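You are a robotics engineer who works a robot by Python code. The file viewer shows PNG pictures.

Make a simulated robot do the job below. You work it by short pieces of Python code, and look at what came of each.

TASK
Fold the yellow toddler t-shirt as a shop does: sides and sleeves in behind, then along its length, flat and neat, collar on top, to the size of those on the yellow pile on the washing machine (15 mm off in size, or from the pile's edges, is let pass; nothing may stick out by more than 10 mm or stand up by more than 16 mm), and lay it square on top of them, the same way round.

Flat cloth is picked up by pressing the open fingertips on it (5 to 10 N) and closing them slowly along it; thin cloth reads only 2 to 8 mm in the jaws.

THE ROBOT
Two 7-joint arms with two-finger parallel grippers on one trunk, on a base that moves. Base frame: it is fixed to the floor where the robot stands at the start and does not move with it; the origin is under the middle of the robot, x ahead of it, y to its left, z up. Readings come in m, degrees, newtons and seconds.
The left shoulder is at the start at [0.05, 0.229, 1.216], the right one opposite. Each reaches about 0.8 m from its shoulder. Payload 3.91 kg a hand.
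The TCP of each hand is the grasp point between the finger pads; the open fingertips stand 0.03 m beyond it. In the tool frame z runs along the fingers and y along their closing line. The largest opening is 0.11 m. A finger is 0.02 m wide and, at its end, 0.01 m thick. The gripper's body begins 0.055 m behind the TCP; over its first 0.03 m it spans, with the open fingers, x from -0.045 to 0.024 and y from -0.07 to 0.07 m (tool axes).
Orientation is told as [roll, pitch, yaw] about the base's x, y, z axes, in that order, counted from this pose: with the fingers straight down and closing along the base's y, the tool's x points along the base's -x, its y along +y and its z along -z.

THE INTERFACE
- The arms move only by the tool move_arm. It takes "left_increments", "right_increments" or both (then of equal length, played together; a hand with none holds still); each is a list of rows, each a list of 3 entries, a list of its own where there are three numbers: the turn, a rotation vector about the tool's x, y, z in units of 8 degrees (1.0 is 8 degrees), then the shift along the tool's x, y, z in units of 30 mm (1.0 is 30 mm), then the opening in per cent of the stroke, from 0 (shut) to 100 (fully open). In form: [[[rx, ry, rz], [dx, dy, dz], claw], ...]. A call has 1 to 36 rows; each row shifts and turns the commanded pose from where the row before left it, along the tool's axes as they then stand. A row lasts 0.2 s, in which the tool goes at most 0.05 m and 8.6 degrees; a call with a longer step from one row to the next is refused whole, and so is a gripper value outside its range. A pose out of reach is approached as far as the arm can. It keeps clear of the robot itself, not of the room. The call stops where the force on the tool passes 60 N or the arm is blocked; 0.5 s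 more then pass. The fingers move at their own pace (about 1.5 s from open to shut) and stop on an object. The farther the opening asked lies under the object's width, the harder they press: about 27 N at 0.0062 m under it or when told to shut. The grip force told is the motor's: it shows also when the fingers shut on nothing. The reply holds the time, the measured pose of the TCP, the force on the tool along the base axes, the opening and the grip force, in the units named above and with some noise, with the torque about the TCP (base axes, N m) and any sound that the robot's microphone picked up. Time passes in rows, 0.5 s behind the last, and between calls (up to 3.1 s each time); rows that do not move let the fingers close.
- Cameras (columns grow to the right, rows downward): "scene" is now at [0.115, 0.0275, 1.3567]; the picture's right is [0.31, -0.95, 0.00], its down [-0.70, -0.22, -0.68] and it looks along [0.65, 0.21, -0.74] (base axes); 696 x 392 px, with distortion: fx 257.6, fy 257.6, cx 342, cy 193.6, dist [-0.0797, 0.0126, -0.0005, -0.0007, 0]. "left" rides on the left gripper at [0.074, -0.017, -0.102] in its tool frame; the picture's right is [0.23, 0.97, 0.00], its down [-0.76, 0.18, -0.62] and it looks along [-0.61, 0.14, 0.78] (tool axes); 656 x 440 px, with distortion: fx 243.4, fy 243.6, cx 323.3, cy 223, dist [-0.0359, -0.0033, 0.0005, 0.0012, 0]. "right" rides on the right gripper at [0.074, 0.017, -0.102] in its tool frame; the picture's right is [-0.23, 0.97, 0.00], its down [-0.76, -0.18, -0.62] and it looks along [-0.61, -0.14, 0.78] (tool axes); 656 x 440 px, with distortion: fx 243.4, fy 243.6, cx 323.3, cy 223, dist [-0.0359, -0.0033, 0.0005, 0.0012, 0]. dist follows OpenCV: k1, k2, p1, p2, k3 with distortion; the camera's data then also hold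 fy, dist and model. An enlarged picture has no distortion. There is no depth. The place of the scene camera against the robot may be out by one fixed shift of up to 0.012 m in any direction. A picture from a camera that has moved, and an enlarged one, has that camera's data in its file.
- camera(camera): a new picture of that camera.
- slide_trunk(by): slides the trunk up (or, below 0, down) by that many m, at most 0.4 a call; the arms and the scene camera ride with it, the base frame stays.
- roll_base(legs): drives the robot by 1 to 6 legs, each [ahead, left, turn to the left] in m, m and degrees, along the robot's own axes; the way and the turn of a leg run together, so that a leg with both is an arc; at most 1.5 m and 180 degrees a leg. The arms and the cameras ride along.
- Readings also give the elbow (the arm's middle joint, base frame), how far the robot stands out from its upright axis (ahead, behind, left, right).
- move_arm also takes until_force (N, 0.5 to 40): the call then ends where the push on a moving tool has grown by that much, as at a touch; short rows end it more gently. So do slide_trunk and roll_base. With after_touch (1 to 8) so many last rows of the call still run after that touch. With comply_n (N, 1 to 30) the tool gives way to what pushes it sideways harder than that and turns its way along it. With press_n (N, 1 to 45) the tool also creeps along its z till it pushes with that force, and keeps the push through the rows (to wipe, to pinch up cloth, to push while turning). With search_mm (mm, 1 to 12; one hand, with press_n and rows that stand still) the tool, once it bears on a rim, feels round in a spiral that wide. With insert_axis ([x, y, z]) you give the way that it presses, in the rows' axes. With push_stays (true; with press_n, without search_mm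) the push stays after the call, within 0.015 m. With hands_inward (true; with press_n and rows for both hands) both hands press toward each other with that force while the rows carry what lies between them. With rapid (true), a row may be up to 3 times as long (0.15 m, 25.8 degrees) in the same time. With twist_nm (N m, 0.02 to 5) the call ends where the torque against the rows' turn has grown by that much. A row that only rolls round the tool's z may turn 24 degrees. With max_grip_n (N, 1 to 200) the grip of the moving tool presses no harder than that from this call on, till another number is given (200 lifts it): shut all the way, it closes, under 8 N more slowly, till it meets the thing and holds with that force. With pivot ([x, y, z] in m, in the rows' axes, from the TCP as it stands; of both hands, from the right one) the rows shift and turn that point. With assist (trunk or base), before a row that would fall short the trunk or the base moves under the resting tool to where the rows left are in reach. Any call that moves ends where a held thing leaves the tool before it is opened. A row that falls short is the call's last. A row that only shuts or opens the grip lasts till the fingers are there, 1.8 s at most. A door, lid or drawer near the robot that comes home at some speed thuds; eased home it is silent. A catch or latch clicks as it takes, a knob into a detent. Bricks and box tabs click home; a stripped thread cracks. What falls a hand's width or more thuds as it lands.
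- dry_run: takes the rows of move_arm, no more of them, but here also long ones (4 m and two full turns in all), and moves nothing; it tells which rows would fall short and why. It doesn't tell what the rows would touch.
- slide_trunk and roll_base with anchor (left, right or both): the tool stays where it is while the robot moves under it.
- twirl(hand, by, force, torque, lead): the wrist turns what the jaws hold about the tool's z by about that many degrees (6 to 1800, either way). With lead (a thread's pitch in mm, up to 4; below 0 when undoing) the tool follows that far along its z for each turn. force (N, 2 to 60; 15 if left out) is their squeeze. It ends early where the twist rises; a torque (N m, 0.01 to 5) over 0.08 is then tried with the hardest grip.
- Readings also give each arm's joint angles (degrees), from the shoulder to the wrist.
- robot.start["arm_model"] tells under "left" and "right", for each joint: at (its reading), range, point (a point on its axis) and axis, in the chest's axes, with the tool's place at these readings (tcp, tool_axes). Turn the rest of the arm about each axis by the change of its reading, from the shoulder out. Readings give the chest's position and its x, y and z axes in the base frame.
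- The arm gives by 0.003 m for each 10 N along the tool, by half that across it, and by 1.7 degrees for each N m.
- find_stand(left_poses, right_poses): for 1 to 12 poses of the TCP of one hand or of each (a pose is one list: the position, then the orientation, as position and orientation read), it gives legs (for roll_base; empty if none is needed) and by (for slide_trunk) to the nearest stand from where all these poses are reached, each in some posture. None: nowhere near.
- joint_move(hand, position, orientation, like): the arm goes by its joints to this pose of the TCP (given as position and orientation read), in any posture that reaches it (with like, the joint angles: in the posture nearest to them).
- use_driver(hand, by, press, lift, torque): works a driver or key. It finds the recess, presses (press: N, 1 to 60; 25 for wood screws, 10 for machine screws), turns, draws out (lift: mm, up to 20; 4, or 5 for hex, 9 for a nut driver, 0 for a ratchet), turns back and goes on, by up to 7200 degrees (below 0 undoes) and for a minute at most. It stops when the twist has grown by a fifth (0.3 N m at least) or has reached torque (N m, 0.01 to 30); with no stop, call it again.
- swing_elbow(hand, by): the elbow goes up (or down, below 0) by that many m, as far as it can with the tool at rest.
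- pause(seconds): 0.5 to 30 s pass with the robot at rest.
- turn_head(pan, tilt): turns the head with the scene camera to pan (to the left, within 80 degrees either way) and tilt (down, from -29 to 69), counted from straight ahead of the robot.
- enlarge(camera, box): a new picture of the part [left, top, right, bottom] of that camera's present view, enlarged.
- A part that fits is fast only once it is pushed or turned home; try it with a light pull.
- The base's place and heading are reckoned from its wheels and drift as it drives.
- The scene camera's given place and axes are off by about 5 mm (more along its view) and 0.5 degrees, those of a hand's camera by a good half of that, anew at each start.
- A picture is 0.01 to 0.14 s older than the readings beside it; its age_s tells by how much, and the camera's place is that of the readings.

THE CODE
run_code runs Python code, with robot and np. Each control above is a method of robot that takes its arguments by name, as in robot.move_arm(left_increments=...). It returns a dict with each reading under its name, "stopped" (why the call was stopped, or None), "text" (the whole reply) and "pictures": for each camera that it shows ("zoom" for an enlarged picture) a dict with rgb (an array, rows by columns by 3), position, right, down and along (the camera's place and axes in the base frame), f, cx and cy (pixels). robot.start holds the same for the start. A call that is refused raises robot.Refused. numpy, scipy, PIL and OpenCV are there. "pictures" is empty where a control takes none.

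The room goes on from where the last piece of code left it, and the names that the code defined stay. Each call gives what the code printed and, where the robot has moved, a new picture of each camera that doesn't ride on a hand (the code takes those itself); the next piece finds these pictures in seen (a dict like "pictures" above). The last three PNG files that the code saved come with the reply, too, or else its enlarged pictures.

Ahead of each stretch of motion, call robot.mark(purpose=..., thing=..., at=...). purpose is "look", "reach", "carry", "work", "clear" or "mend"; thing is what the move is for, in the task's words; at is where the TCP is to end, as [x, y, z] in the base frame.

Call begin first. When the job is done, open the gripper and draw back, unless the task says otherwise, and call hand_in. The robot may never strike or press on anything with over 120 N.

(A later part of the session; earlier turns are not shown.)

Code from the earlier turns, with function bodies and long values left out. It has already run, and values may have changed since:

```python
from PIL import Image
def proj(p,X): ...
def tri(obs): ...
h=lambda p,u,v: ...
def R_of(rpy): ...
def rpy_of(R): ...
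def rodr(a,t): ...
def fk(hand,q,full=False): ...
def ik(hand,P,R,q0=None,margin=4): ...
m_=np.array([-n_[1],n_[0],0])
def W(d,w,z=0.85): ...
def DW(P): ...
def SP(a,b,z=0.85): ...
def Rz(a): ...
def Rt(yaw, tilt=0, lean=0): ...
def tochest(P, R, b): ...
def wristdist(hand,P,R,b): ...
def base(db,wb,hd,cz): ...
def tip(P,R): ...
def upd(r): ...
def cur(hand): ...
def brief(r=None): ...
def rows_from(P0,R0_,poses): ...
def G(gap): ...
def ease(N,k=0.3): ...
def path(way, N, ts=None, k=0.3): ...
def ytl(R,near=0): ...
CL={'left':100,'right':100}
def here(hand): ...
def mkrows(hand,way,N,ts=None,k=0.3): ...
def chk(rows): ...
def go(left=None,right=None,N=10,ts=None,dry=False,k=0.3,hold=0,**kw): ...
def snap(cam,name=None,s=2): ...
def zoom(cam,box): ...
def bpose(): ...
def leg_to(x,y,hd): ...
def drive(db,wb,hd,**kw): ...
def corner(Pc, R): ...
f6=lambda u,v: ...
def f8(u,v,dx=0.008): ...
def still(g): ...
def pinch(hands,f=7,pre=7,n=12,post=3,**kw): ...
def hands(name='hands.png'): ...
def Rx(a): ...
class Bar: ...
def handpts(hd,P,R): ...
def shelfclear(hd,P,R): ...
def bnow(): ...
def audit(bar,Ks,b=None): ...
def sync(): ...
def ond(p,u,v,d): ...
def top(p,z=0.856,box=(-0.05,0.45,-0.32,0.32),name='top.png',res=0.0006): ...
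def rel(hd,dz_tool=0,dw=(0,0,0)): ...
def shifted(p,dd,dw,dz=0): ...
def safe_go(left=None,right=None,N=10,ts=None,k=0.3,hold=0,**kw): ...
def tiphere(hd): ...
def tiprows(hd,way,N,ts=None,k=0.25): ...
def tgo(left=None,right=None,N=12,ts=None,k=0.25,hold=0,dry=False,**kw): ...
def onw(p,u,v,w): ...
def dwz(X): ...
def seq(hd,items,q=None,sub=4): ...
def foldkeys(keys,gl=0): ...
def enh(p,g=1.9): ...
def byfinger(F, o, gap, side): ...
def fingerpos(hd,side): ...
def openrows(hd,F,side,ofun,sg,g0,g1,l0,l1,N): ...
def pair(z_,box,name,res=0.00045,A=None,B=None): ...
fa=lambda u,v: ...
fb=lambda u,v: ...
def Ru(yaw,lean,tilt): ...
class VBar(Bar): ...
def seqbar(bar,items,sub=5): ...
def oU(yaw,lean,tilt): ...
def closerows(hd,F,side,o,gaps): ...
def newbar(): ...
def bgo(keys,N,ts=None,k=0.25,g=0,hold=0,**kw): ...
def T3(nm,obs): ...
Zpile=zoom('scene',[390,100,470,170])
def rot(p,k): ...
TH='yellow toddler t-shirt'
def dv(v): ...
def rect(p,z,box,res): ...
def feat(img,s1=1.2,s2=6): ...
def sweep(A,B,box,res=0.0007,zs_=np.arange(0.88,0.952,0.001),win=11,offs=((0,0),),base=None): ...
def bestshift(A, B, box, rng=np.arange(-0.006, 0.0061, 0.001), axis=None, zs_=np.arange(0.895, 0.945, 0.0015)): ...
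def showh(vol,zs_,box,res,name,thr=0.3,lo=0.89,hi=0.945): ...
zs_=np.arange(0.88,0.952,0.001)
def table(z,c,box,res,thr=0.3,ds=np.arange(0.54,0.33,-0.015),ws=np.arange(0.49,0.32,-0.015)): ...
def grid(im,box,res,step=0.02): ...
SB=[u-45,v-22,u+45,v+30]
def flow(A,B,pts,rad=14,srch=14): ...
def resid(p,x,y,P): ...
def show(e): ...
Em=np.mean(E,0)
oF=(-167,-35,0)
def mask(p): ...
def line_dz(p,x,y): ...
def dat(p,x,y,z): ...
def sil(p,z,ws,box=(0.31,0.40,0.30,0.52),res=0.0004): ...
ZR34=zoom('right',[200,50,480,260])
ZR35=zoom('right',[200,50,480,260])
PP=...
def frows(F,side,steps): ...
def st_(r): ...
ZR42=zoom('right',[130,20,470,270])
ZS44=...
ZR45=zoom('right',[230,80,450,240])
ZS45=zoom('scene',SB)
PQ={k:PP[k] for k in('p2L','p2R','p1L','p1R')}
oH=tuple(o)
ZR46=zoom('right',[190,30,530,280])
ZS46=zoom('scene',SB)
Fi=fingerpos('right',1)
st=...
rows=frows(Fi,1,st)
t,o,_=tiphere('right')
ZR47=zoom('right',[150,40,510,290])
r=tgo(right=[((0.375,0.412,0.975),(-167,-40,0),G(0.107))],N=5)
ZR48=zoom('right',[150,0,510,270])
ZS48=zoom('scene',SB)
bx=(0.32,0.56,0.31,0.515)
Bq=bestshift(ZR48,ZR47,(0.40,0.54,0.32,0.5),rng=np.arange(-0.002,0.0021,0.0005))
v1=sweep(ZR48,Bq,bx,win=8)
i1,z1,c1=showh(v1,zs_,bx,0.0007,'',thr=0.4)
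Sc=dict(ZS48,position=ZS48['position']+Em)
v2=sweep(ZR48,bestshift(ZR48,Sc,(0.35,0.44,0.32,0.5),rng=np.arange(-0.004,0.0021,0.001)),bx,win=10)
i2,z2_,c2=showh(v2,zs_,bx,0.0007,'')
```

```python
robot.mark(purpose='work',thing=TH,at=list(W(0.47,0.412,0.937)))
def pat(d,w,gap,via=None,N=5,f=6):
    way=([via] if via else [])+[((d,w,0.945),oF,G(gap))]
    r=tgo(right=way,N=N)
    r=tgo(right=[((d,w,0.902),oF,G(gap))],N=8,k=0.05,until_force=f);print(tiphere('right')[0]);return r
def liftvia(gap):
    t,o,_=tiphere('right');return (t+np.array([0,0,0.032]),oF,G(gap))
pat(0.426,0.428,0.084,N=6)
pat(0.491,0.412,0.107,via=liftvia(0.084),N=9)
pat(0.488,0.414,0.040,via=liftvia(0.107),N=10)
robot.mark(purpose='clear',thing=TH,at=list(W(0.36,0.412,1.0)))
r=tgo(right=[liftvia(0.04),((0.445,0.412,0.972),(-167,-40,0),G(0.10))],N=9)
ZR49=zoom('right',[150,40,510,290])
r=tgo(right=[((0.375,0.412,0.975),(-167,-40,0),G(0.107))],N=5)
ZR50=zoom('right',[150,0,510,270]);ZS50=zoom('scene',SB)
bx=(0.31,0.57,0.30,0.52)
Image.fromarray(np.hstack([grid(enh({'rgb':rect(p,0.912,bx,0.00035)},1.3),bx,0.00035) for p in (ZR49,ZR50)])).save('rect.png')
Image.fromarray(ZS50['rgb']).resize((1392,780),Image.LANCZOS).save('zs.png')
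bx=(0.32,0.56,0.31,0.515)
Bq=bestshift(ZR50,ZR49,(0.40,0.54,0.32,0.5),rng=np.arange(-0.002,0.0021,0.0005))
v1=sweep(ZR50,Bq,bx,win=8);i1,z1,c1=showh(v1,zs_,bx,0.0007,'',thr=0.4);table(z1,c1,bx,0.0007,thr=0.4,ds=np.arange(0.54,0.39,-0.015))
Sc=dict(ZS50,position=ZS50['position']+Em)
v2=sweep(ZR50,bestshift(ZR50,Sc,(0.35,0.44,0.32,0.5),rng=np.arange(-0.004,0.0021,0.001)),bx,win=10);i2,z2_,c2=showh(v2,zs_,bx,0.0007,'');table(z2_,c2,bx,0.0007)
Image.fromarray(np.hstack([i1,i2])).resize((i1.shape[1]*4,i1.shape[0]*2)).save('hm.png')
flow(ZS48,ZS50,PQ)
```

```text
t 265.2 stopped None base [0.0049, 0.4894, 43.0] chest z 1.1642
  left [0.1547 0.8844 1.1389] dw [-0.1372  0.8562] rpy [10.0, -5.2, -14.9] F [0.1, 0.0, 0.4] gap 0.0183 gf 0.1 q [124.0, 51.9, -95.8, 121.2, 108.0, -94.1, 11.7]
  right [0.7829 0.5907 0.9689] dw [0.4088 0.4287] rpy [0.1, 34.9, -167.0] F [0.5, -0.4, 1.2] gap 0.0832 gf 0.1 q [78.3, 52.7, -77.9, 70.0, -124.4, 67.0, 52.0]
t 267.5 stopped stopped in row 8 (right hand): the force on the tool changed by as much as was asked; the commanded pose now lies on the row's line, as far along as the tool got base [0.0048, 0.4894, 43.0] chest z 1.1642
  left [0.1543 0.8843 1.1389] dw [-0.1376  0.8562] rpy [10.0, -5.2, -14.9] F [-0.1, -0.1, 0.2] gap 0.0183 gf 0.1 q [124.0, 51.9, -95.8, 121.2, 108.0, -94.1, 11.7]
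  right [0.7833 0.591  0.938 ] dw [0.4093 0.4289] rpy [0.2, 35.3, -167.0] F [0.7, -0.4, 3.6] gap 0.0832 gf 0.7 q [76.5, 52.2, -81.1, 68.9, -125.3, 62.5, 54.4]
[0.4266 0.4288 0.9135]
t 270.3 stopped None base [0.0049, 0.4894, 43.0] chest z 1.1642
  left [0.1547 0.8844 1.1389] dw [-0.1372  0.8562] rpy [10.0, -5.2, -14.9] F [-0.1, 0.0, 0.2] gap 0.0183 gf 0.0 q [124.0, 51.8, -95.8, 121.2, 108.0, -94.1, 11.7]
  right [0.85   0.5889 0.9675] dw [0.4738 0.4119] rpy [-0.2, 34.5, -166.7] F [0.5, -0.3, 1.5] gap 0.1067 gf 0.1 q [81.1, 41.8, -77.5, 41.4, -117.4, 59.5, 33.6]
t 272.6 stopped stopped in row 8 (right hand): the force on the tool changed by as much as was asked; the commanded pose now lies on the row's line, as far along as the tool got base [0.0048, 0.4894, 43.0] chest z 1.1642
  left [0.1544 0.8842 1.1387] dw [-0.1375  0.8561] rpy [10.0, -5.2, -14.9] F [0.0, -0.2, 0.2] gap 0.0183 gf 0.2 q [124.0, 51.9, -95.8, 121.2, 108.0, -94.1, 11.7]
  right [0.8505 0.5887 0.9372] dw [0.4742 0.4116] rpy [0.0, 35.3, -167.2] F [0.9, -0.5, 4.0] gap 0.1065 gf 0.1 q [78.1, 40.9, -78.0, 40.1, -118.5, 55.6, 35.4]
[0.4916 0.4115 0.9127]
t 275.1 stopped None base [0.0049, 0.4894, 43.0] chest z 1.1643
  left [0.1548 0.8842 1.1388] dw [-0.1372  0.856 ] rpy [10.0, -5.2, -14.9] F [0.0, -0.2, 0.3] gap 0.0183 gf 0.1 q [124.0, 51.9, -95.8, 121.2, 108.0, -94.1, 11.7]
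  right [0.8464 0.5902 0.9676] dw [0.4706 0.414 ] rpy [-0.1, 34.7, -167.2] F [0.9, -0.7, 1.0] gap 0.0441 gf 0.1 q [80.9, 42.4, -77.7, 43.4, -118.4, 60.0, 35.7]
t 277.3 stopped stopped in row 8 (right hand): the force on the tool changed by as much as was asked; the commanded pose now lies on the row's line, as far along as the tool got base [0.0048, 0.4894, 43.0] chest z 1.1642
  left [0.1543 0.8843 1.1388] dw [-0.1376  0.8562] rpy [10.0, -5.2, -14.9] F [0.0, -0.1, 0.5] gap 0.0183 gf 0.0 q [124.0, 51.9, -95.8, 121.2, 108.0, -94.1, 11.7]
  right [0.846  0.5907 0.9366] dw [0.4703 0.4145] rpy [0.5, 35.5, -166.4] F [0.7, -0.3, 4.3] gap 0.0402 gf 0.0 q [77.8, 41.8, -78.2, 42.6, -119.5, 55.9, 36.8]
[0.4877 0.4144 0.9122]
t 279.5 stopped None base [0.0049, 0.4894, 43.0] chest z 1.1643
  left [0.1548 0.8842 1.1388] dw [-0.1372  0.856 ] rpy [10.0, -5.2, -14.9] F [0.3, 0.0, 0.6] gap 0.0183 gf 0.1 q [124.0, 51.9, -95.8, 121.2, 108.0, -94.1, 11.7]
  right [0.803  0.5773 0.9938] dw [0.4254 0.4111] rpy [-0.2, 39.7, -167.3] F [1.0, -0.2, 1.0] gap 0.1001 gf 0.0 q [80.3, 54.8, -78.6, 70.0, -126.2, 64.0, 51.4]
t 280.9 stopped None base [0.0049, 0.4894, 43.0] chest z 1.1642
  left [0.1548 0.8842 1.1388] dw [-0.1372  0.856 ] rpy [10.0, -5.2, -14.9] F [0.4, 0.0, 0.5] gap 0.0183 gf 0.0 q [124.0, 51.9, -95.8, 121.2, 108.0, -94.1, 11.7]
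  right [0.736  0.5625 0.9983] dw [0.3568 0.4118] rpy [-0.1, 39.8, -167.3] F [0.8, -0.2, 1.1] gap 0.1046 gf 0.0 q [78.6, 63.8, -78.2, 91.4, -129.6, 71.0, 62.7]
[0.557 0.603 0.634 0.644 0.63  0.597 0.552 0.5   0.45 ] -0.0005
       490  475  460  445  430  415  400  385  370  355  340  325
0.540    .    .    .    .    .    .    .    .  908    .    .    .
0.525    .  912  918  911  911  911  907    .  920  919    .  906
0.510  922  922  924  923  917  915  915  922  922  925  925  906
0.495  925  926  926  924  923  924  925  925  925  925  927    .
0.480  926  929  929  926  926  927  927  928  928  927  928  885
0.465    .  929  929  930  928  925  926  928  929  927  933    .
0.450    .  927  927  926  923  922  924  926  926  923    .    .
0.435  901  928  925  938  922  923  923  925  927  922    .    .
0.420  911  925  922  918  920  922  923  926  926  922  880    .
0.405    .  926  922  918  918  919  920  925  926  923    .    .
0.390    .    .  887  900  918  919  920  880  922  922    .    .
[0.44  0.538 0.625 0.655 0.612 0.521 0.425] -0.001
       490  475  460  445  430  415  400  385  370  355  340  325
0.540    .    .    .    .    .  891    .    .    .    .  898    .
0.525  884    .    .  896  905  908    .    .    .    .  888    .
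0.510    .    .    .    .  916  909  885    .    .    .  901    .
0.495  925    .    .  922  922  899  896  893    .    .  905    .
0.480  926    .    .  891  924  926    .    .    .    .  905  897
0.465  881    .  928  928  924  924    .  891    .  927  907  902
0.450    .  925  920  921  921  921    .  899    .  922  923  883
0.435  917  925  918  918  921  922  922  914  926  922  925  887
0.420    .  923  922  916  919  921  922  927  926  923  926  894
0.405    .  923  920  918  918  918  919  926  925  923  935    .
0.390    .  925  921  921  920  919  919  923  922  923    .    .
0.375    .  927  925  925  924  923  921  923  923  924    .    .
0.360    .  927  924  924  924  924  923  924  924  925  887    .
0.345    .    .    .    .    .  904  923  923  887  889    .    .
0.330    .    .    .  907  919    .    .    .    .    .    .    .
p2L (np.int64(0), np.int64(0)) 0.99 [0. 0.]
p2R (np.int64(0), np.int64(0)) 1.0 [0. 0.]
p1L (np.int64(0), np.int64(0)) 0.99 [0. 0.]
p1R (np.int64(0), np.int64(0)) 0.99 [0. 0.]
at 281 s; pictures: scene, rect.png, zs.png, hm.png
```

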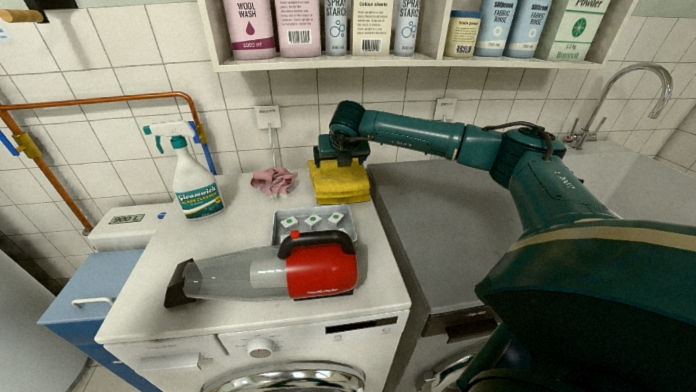

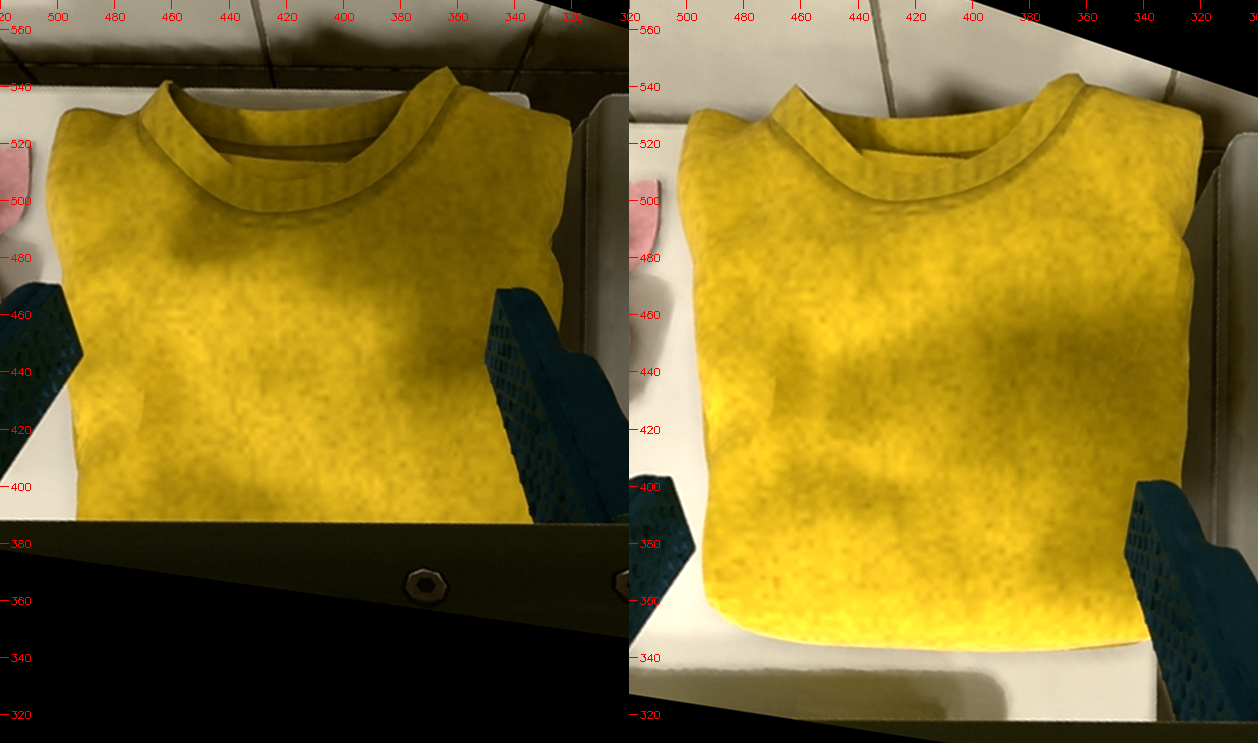

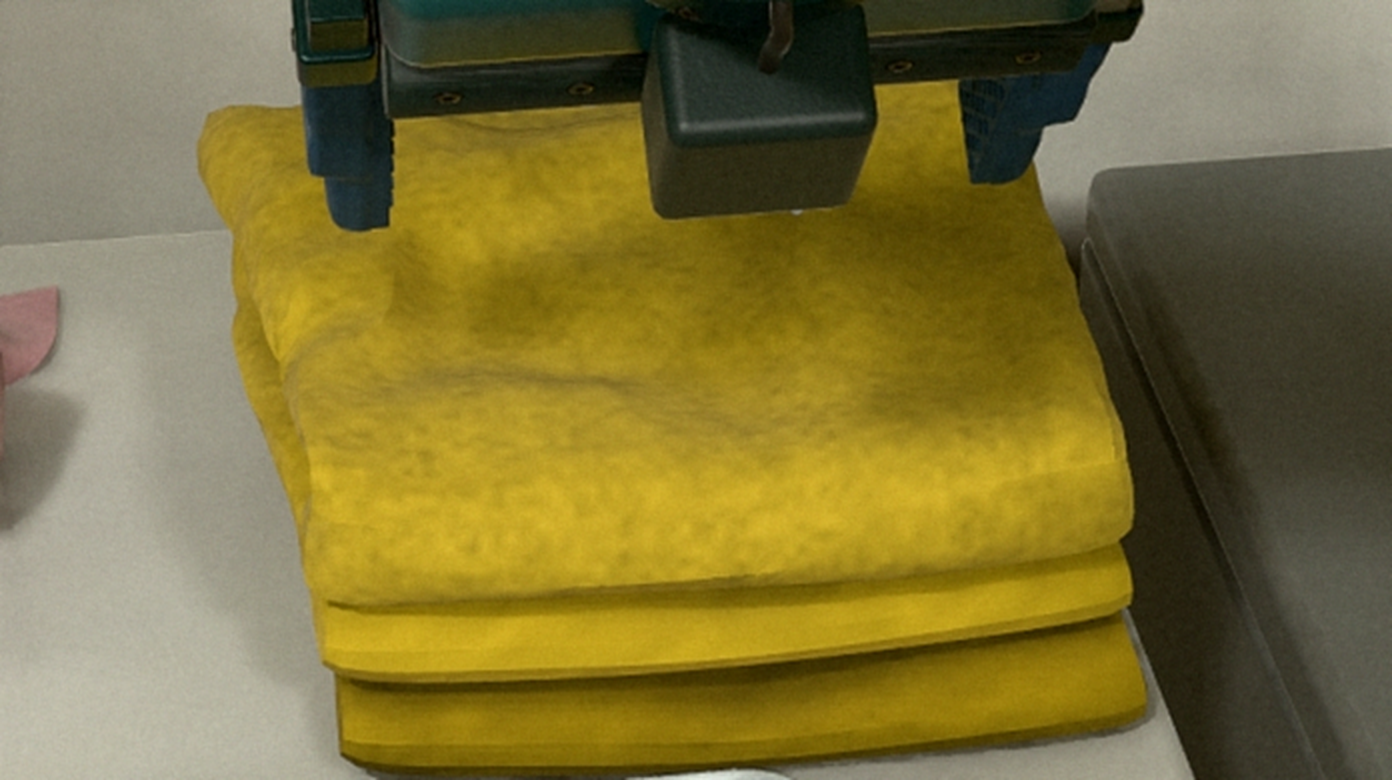

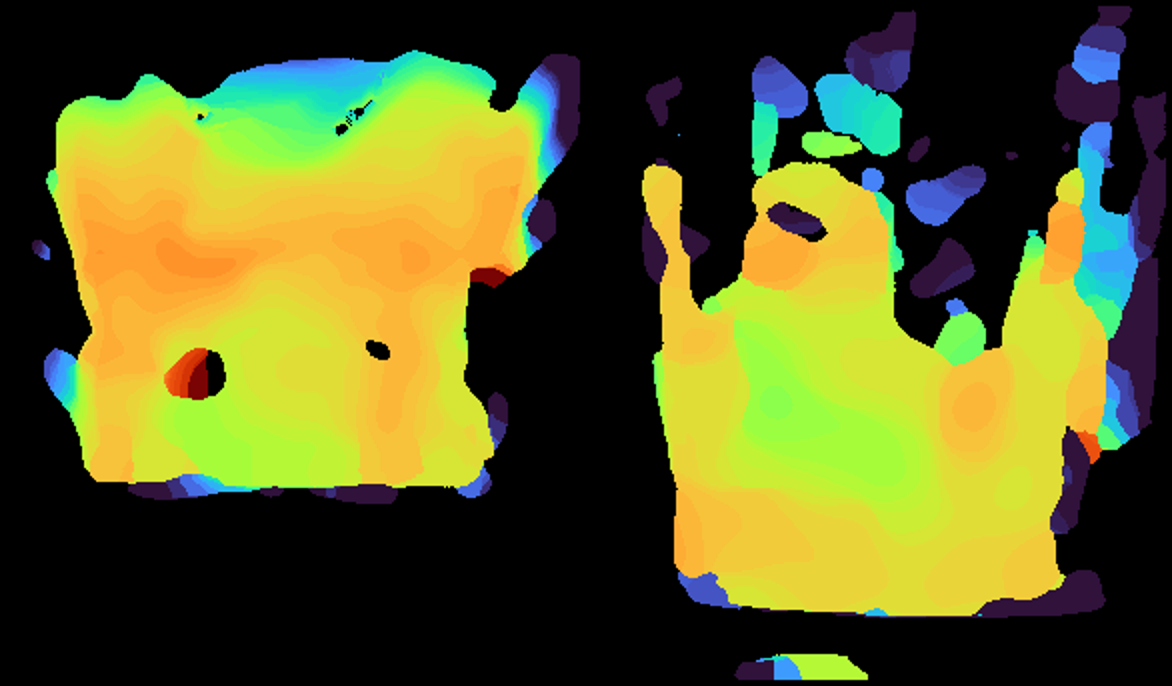

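```python
Sc=dict(ZS50,position=ZS50['position']+Em+0.0015*m_)
for nm,(x,y,zs__) in {'shoulder':(198,150,(0.912,0.92)),'top 240':(231,240,(0.908,0.918)),'hem 330':(232,330,(0.899,0.905)),'hem 400':(250,400,(0.899,0.905)),'hem 470':(280,470,(0.899,0.905)),'nose L':(304,555,(0.902,0.91)),
   'pile2 600':(312,600,(0.882,0.888)),'pile2 NL':(323,660,(0.882,0.888)),'pile1 NL':(341,750,(0.862,0.866)),'nose R':(1133,520,(0.903,0.912)),'pile2 NR':(1131,595,(0.879,0.885)),'pile1 NR':(1146,708,(0.862,0.866))}.items():
    print(nm,[dat(Sc,x,y,z).round(4) for z in zs__])
T3('pile2 FR',[(ZR34,338,75),h(ZR42,897,243),(ZR35,324,42)])
T3('pile1 FR',[(ZR34,368,113),h(ZR42,976,312),(ZR35,363,92)])
# outline of my shirt from above at a few heights
def side(p,z,ds,box=(0.33,0.56,0.29,0.53),res=0.0003):
    m=mask({'rgb':rect(p,z,box,res)});out=[]
    for d in ds:
        c=np.nonzero(m[int((box[1]-d)/res)])[0];out.append((round(box[3]-c.min()*res,4),round(box[3]-c.max()*res,4)) if len(c) else None)
    return np.array(out)
ds=[0.52,0.505,0.49,0.475,0.46,0.44,0.42,0.405]
for z in(0.903,0.917): print(z,side(ZR50,z,ds).T)
Zp0=shifted(Zpile,0.003,-0.002)
print('bare pile, left/right outline at z .888',side(Zp0,0.888,[0.50,0.48,0.46,0.44,0.42,0.40,0.38,0.36],box=(0.33,0.53,0.30,0.52)).T)
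zl_=zoom('scene',[SB[0]+14,SB[1]+2,SB[0]+40,SB[1]+52]);Image.fromarray(enh(zl_,1.3)).resize((1392,780),Image.LANCZOS).save('zs.png')
```

```text
shoulder [array([0.5118, 0.5033]), array([0.4974, 0.5031])]
top 240 [array([0.4786, 0.4977]), array([0.4615, 0.4976])]
hem 330 [array([0.4566, 0.499 ]), array([0.4469, 0.4989])]
hem 400 [array([0.4288, 0.4964]), array([0.4195, 0.4964])]
hem 470 [array([0.4022, 0.4916]), array([0.3932, 0.4916])]
nose L [array([0.3677, 0.4885]), array([0.3563, 0.4886])]
pile2 600 [array([0.3805, 0.4875]), array([0.3722, 0.4876])]
pile2 NL [array([0.3603, 0.4865]), array([0.3522, 0.4866])]
pile1 NL [array([0.3572, 0.4843]), array([0.3521, 0.4844])]
nose R [array([0.3554, 0.3282]), array([0.3427, 0.3317])]
pile2 NR [array([0.3633, 0.3252]), array([0.3553, 0.3275])]
pile1 NR [array([0.3481, 0.3246]), array([0.3431, 0.326 ])]
pile2 FR [0.5299 0.3252] 0.8875 [0.0006, 0.0009, 0.0003]
pile1 FR [0.5214 0.3168] 0.863 [0.0005, 0.0007, 0.0007]
0.903 [[0.5066 0.5069 0.5033 0.5015 0.5009 0.4991 0.4976 0.4961]
 [0.317  0.3182 0.3149 0.302  0.3014 0.3011 0.3218 0.3236]]
0.917 [[0.4973 0.5    0.4988 0.4949 0.5228 0.4934 0.4916 0.4898]
 [0.3131 0.3227 0.3245 0.3104 0.308  0.308  0.3107 0.3281]]
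bare pile, left/right outline at z .888 [[0.4987 0.4981 0.4972 0.4957 0.493  0.4924 0.4921 0.4921]
 [0.3262 0.3244 0.325  0.3253 0.3274 0.3289 0.331  0.3319]]
at 281 s; pictures: zs.png
```

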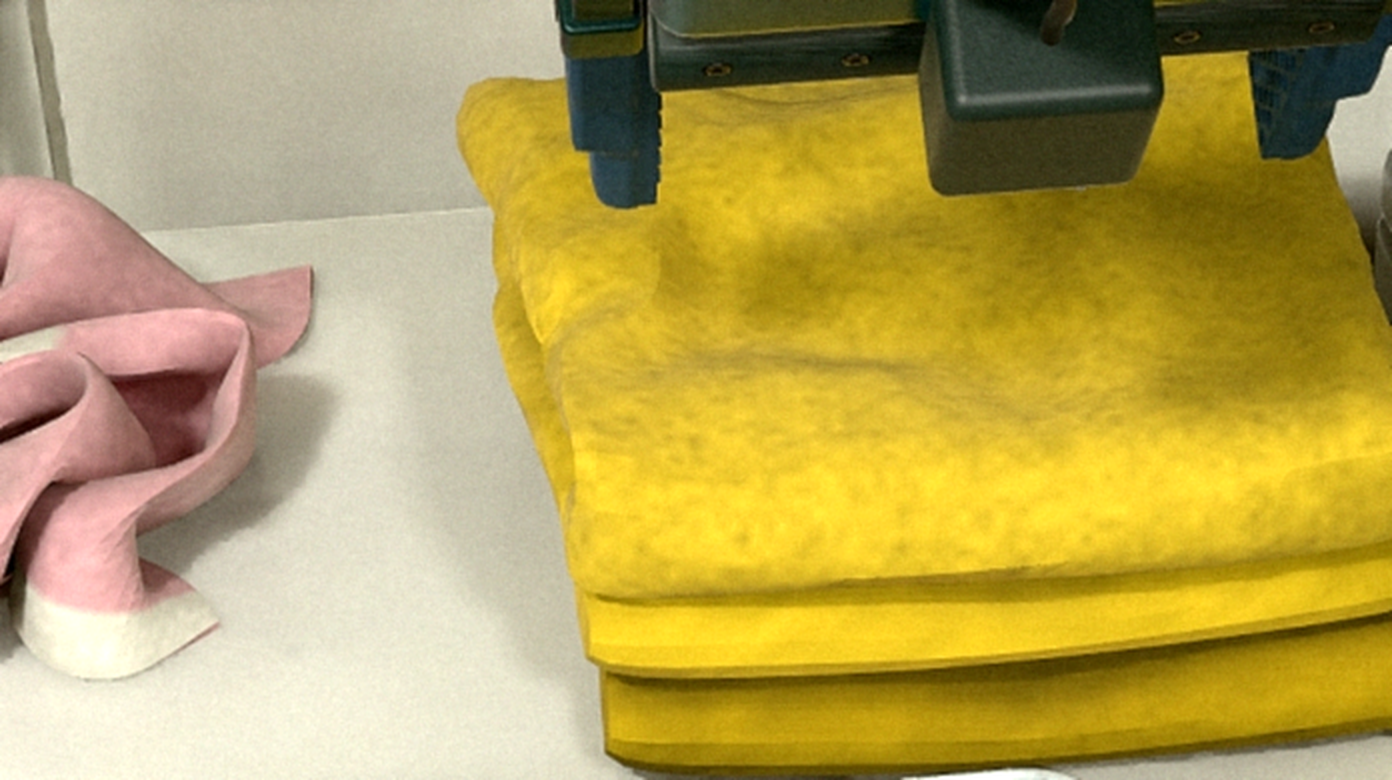

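```python
robot.mark(purpose='clear',thing=TH,at=list(W(0.15,0.22,1.10)))
tl,ol,_=tiphere('left')
r=tgo(left=[(tl,tuple(ol),100)],right=[((0.30,0.35,1.04),(-167,-40,0),100),((0.17,0.21,1.08),(-160,-40,0),100)],N=13)
s=snap('scene');ZSf=zoom('scene',[SB[0],SB[1]-3,SB[2],SB[3]+1]);Image.fromarray(ZSf['rgb']).resize((1392,780),Image.LANCZOS).save('zs.png')
Rf=snap('right');u_,v_=proj(Rf,W(0.44,0.41,0.90))[0];print(u_,v_)
Image.fromarray(enh(Rf,1.2)).resize((1312,880),Image.LANCZOS).save('zr.png')
```

```text
t 283.9 stopped None base [0.0048, 0.4894, 43.0] chest z 1.1646
  left [0.1547 0.8842 1.1388] dw [-0.1373  0.856 ] rpy [9.8, -5.2, -14.9] F [0.2, 0.1, 0.5] gap 0.11 gf 0.0 q [123.8, 51.9, -95.7, 121.1, 108.1, -94.1, 11.6]
  right [0.5816 0.3173 1.1032] dw [0.1512 0.2076] rpy [-0.1, 40.2, -159.8] F [1.0, -0.5, 1.5] gap 0.1077 gf 0.0 q [91.2, 121.8, -71.9, 131.0, -99.6, 70.9, 34.2]
205.51469871379442 43.35877946250682
at 284 s; pictures: scene, zs.png, zr.png
```

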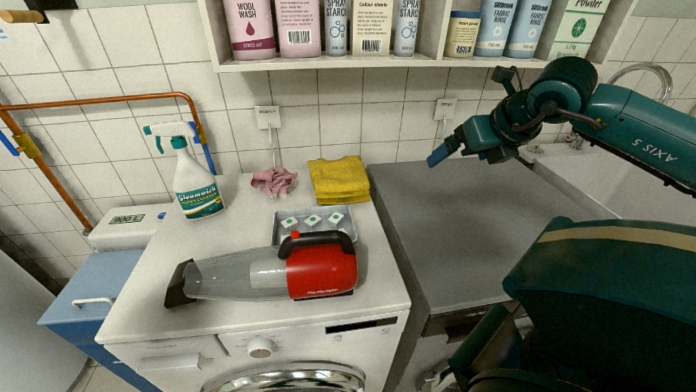

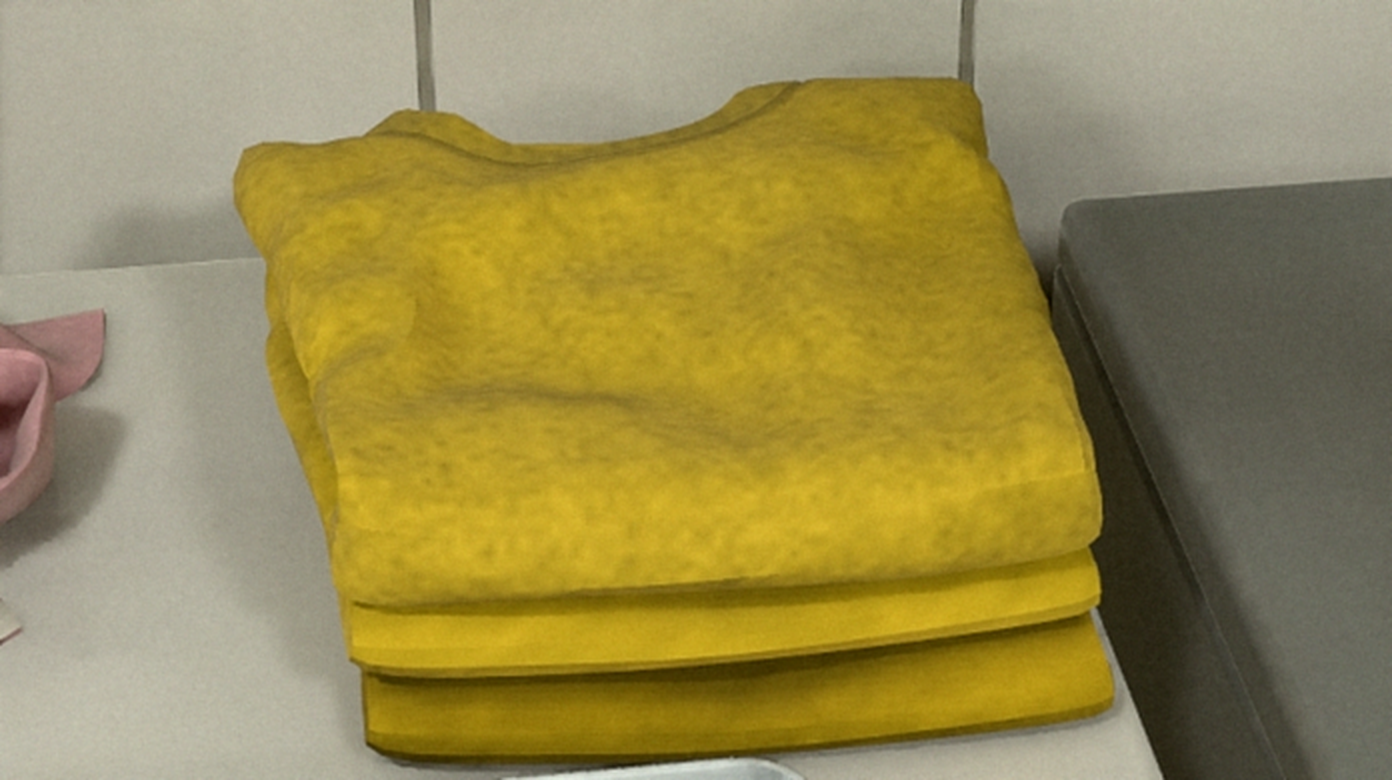

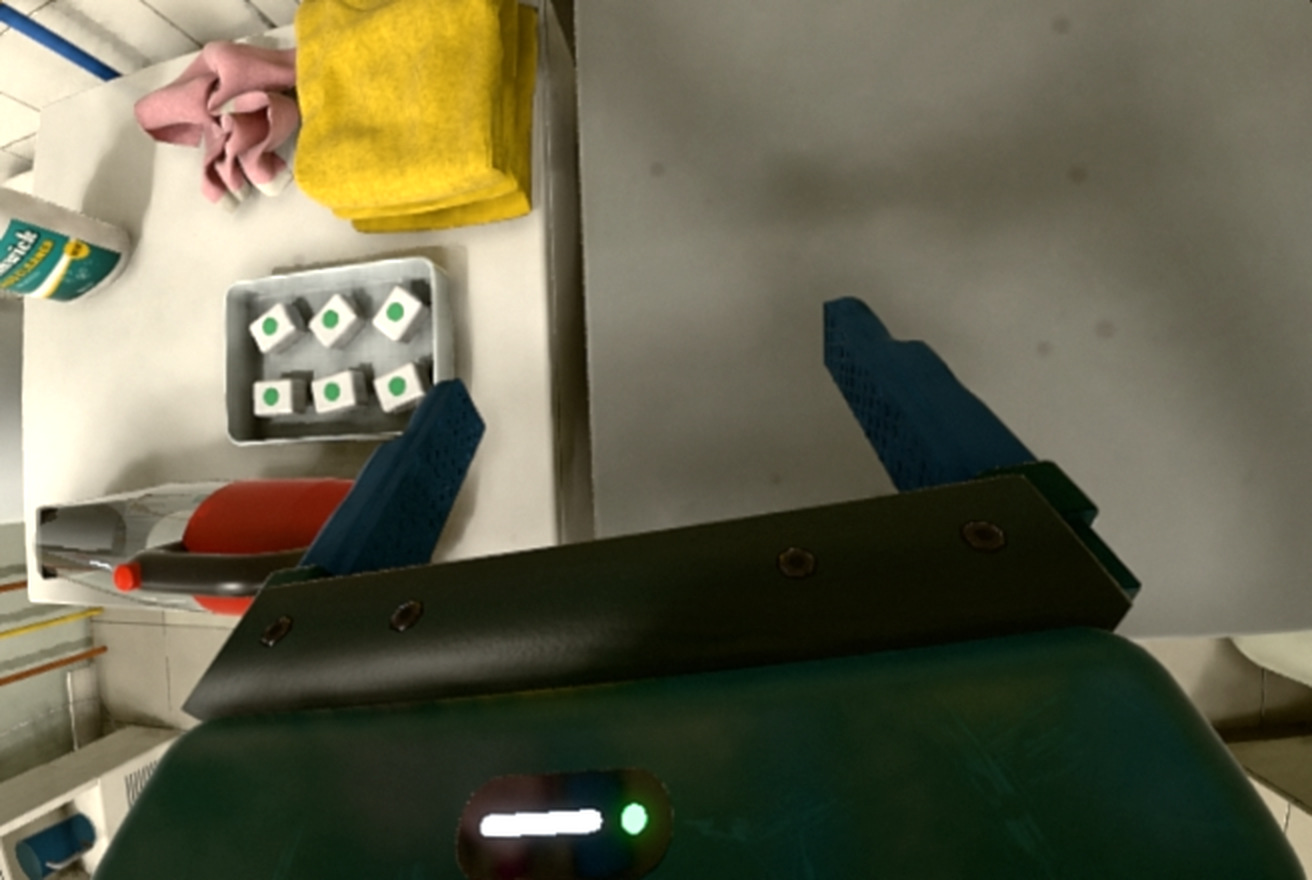

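```python
zf=zoom('right',[130,0,290,125]);Image.fromarray(enh(zf,1.1)).resize((1312,888),Image.LANCZOS).save('zr.png')
```

```text
at 284 s; pictures: zr.png
```

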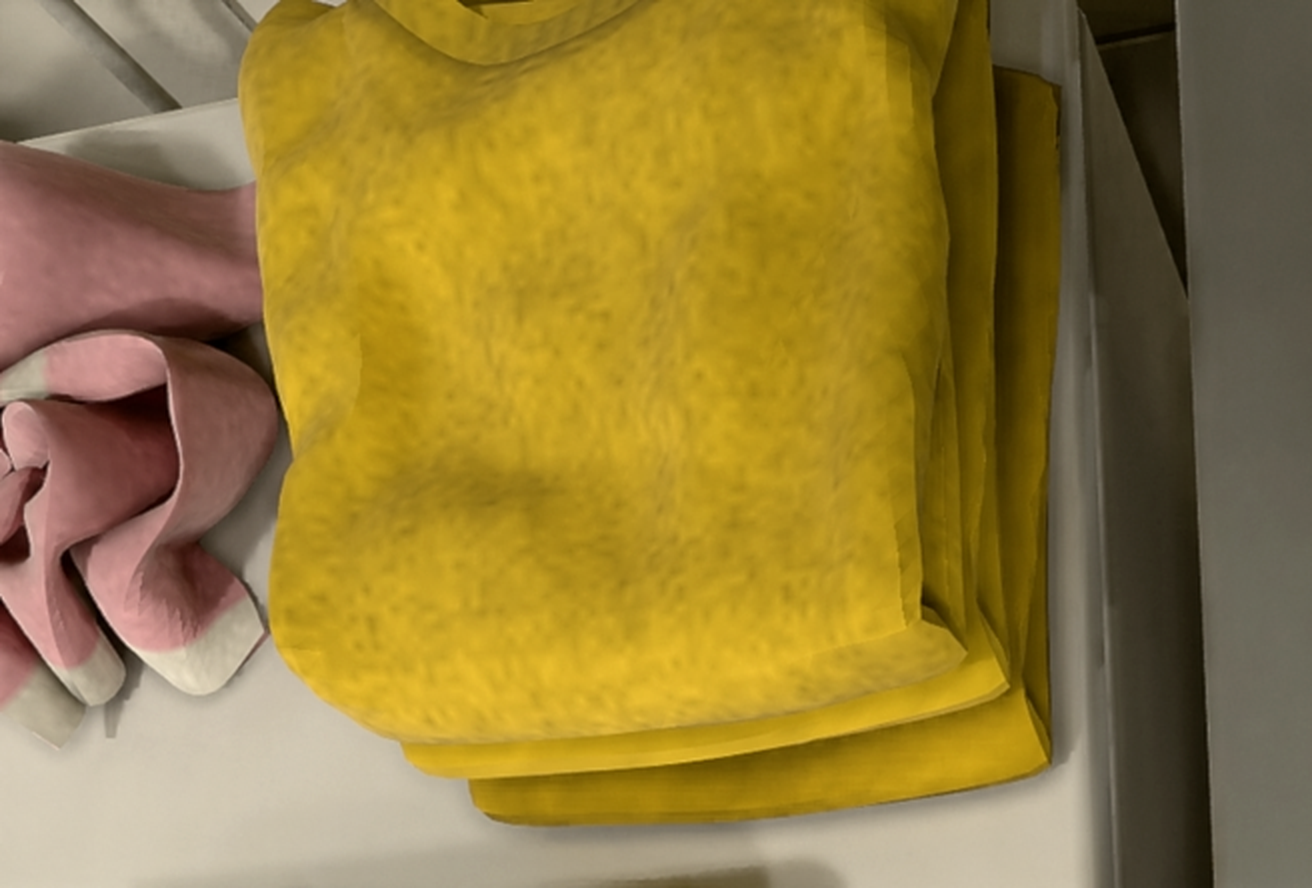

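Request:
hand_in()

```text
Handed in.
```

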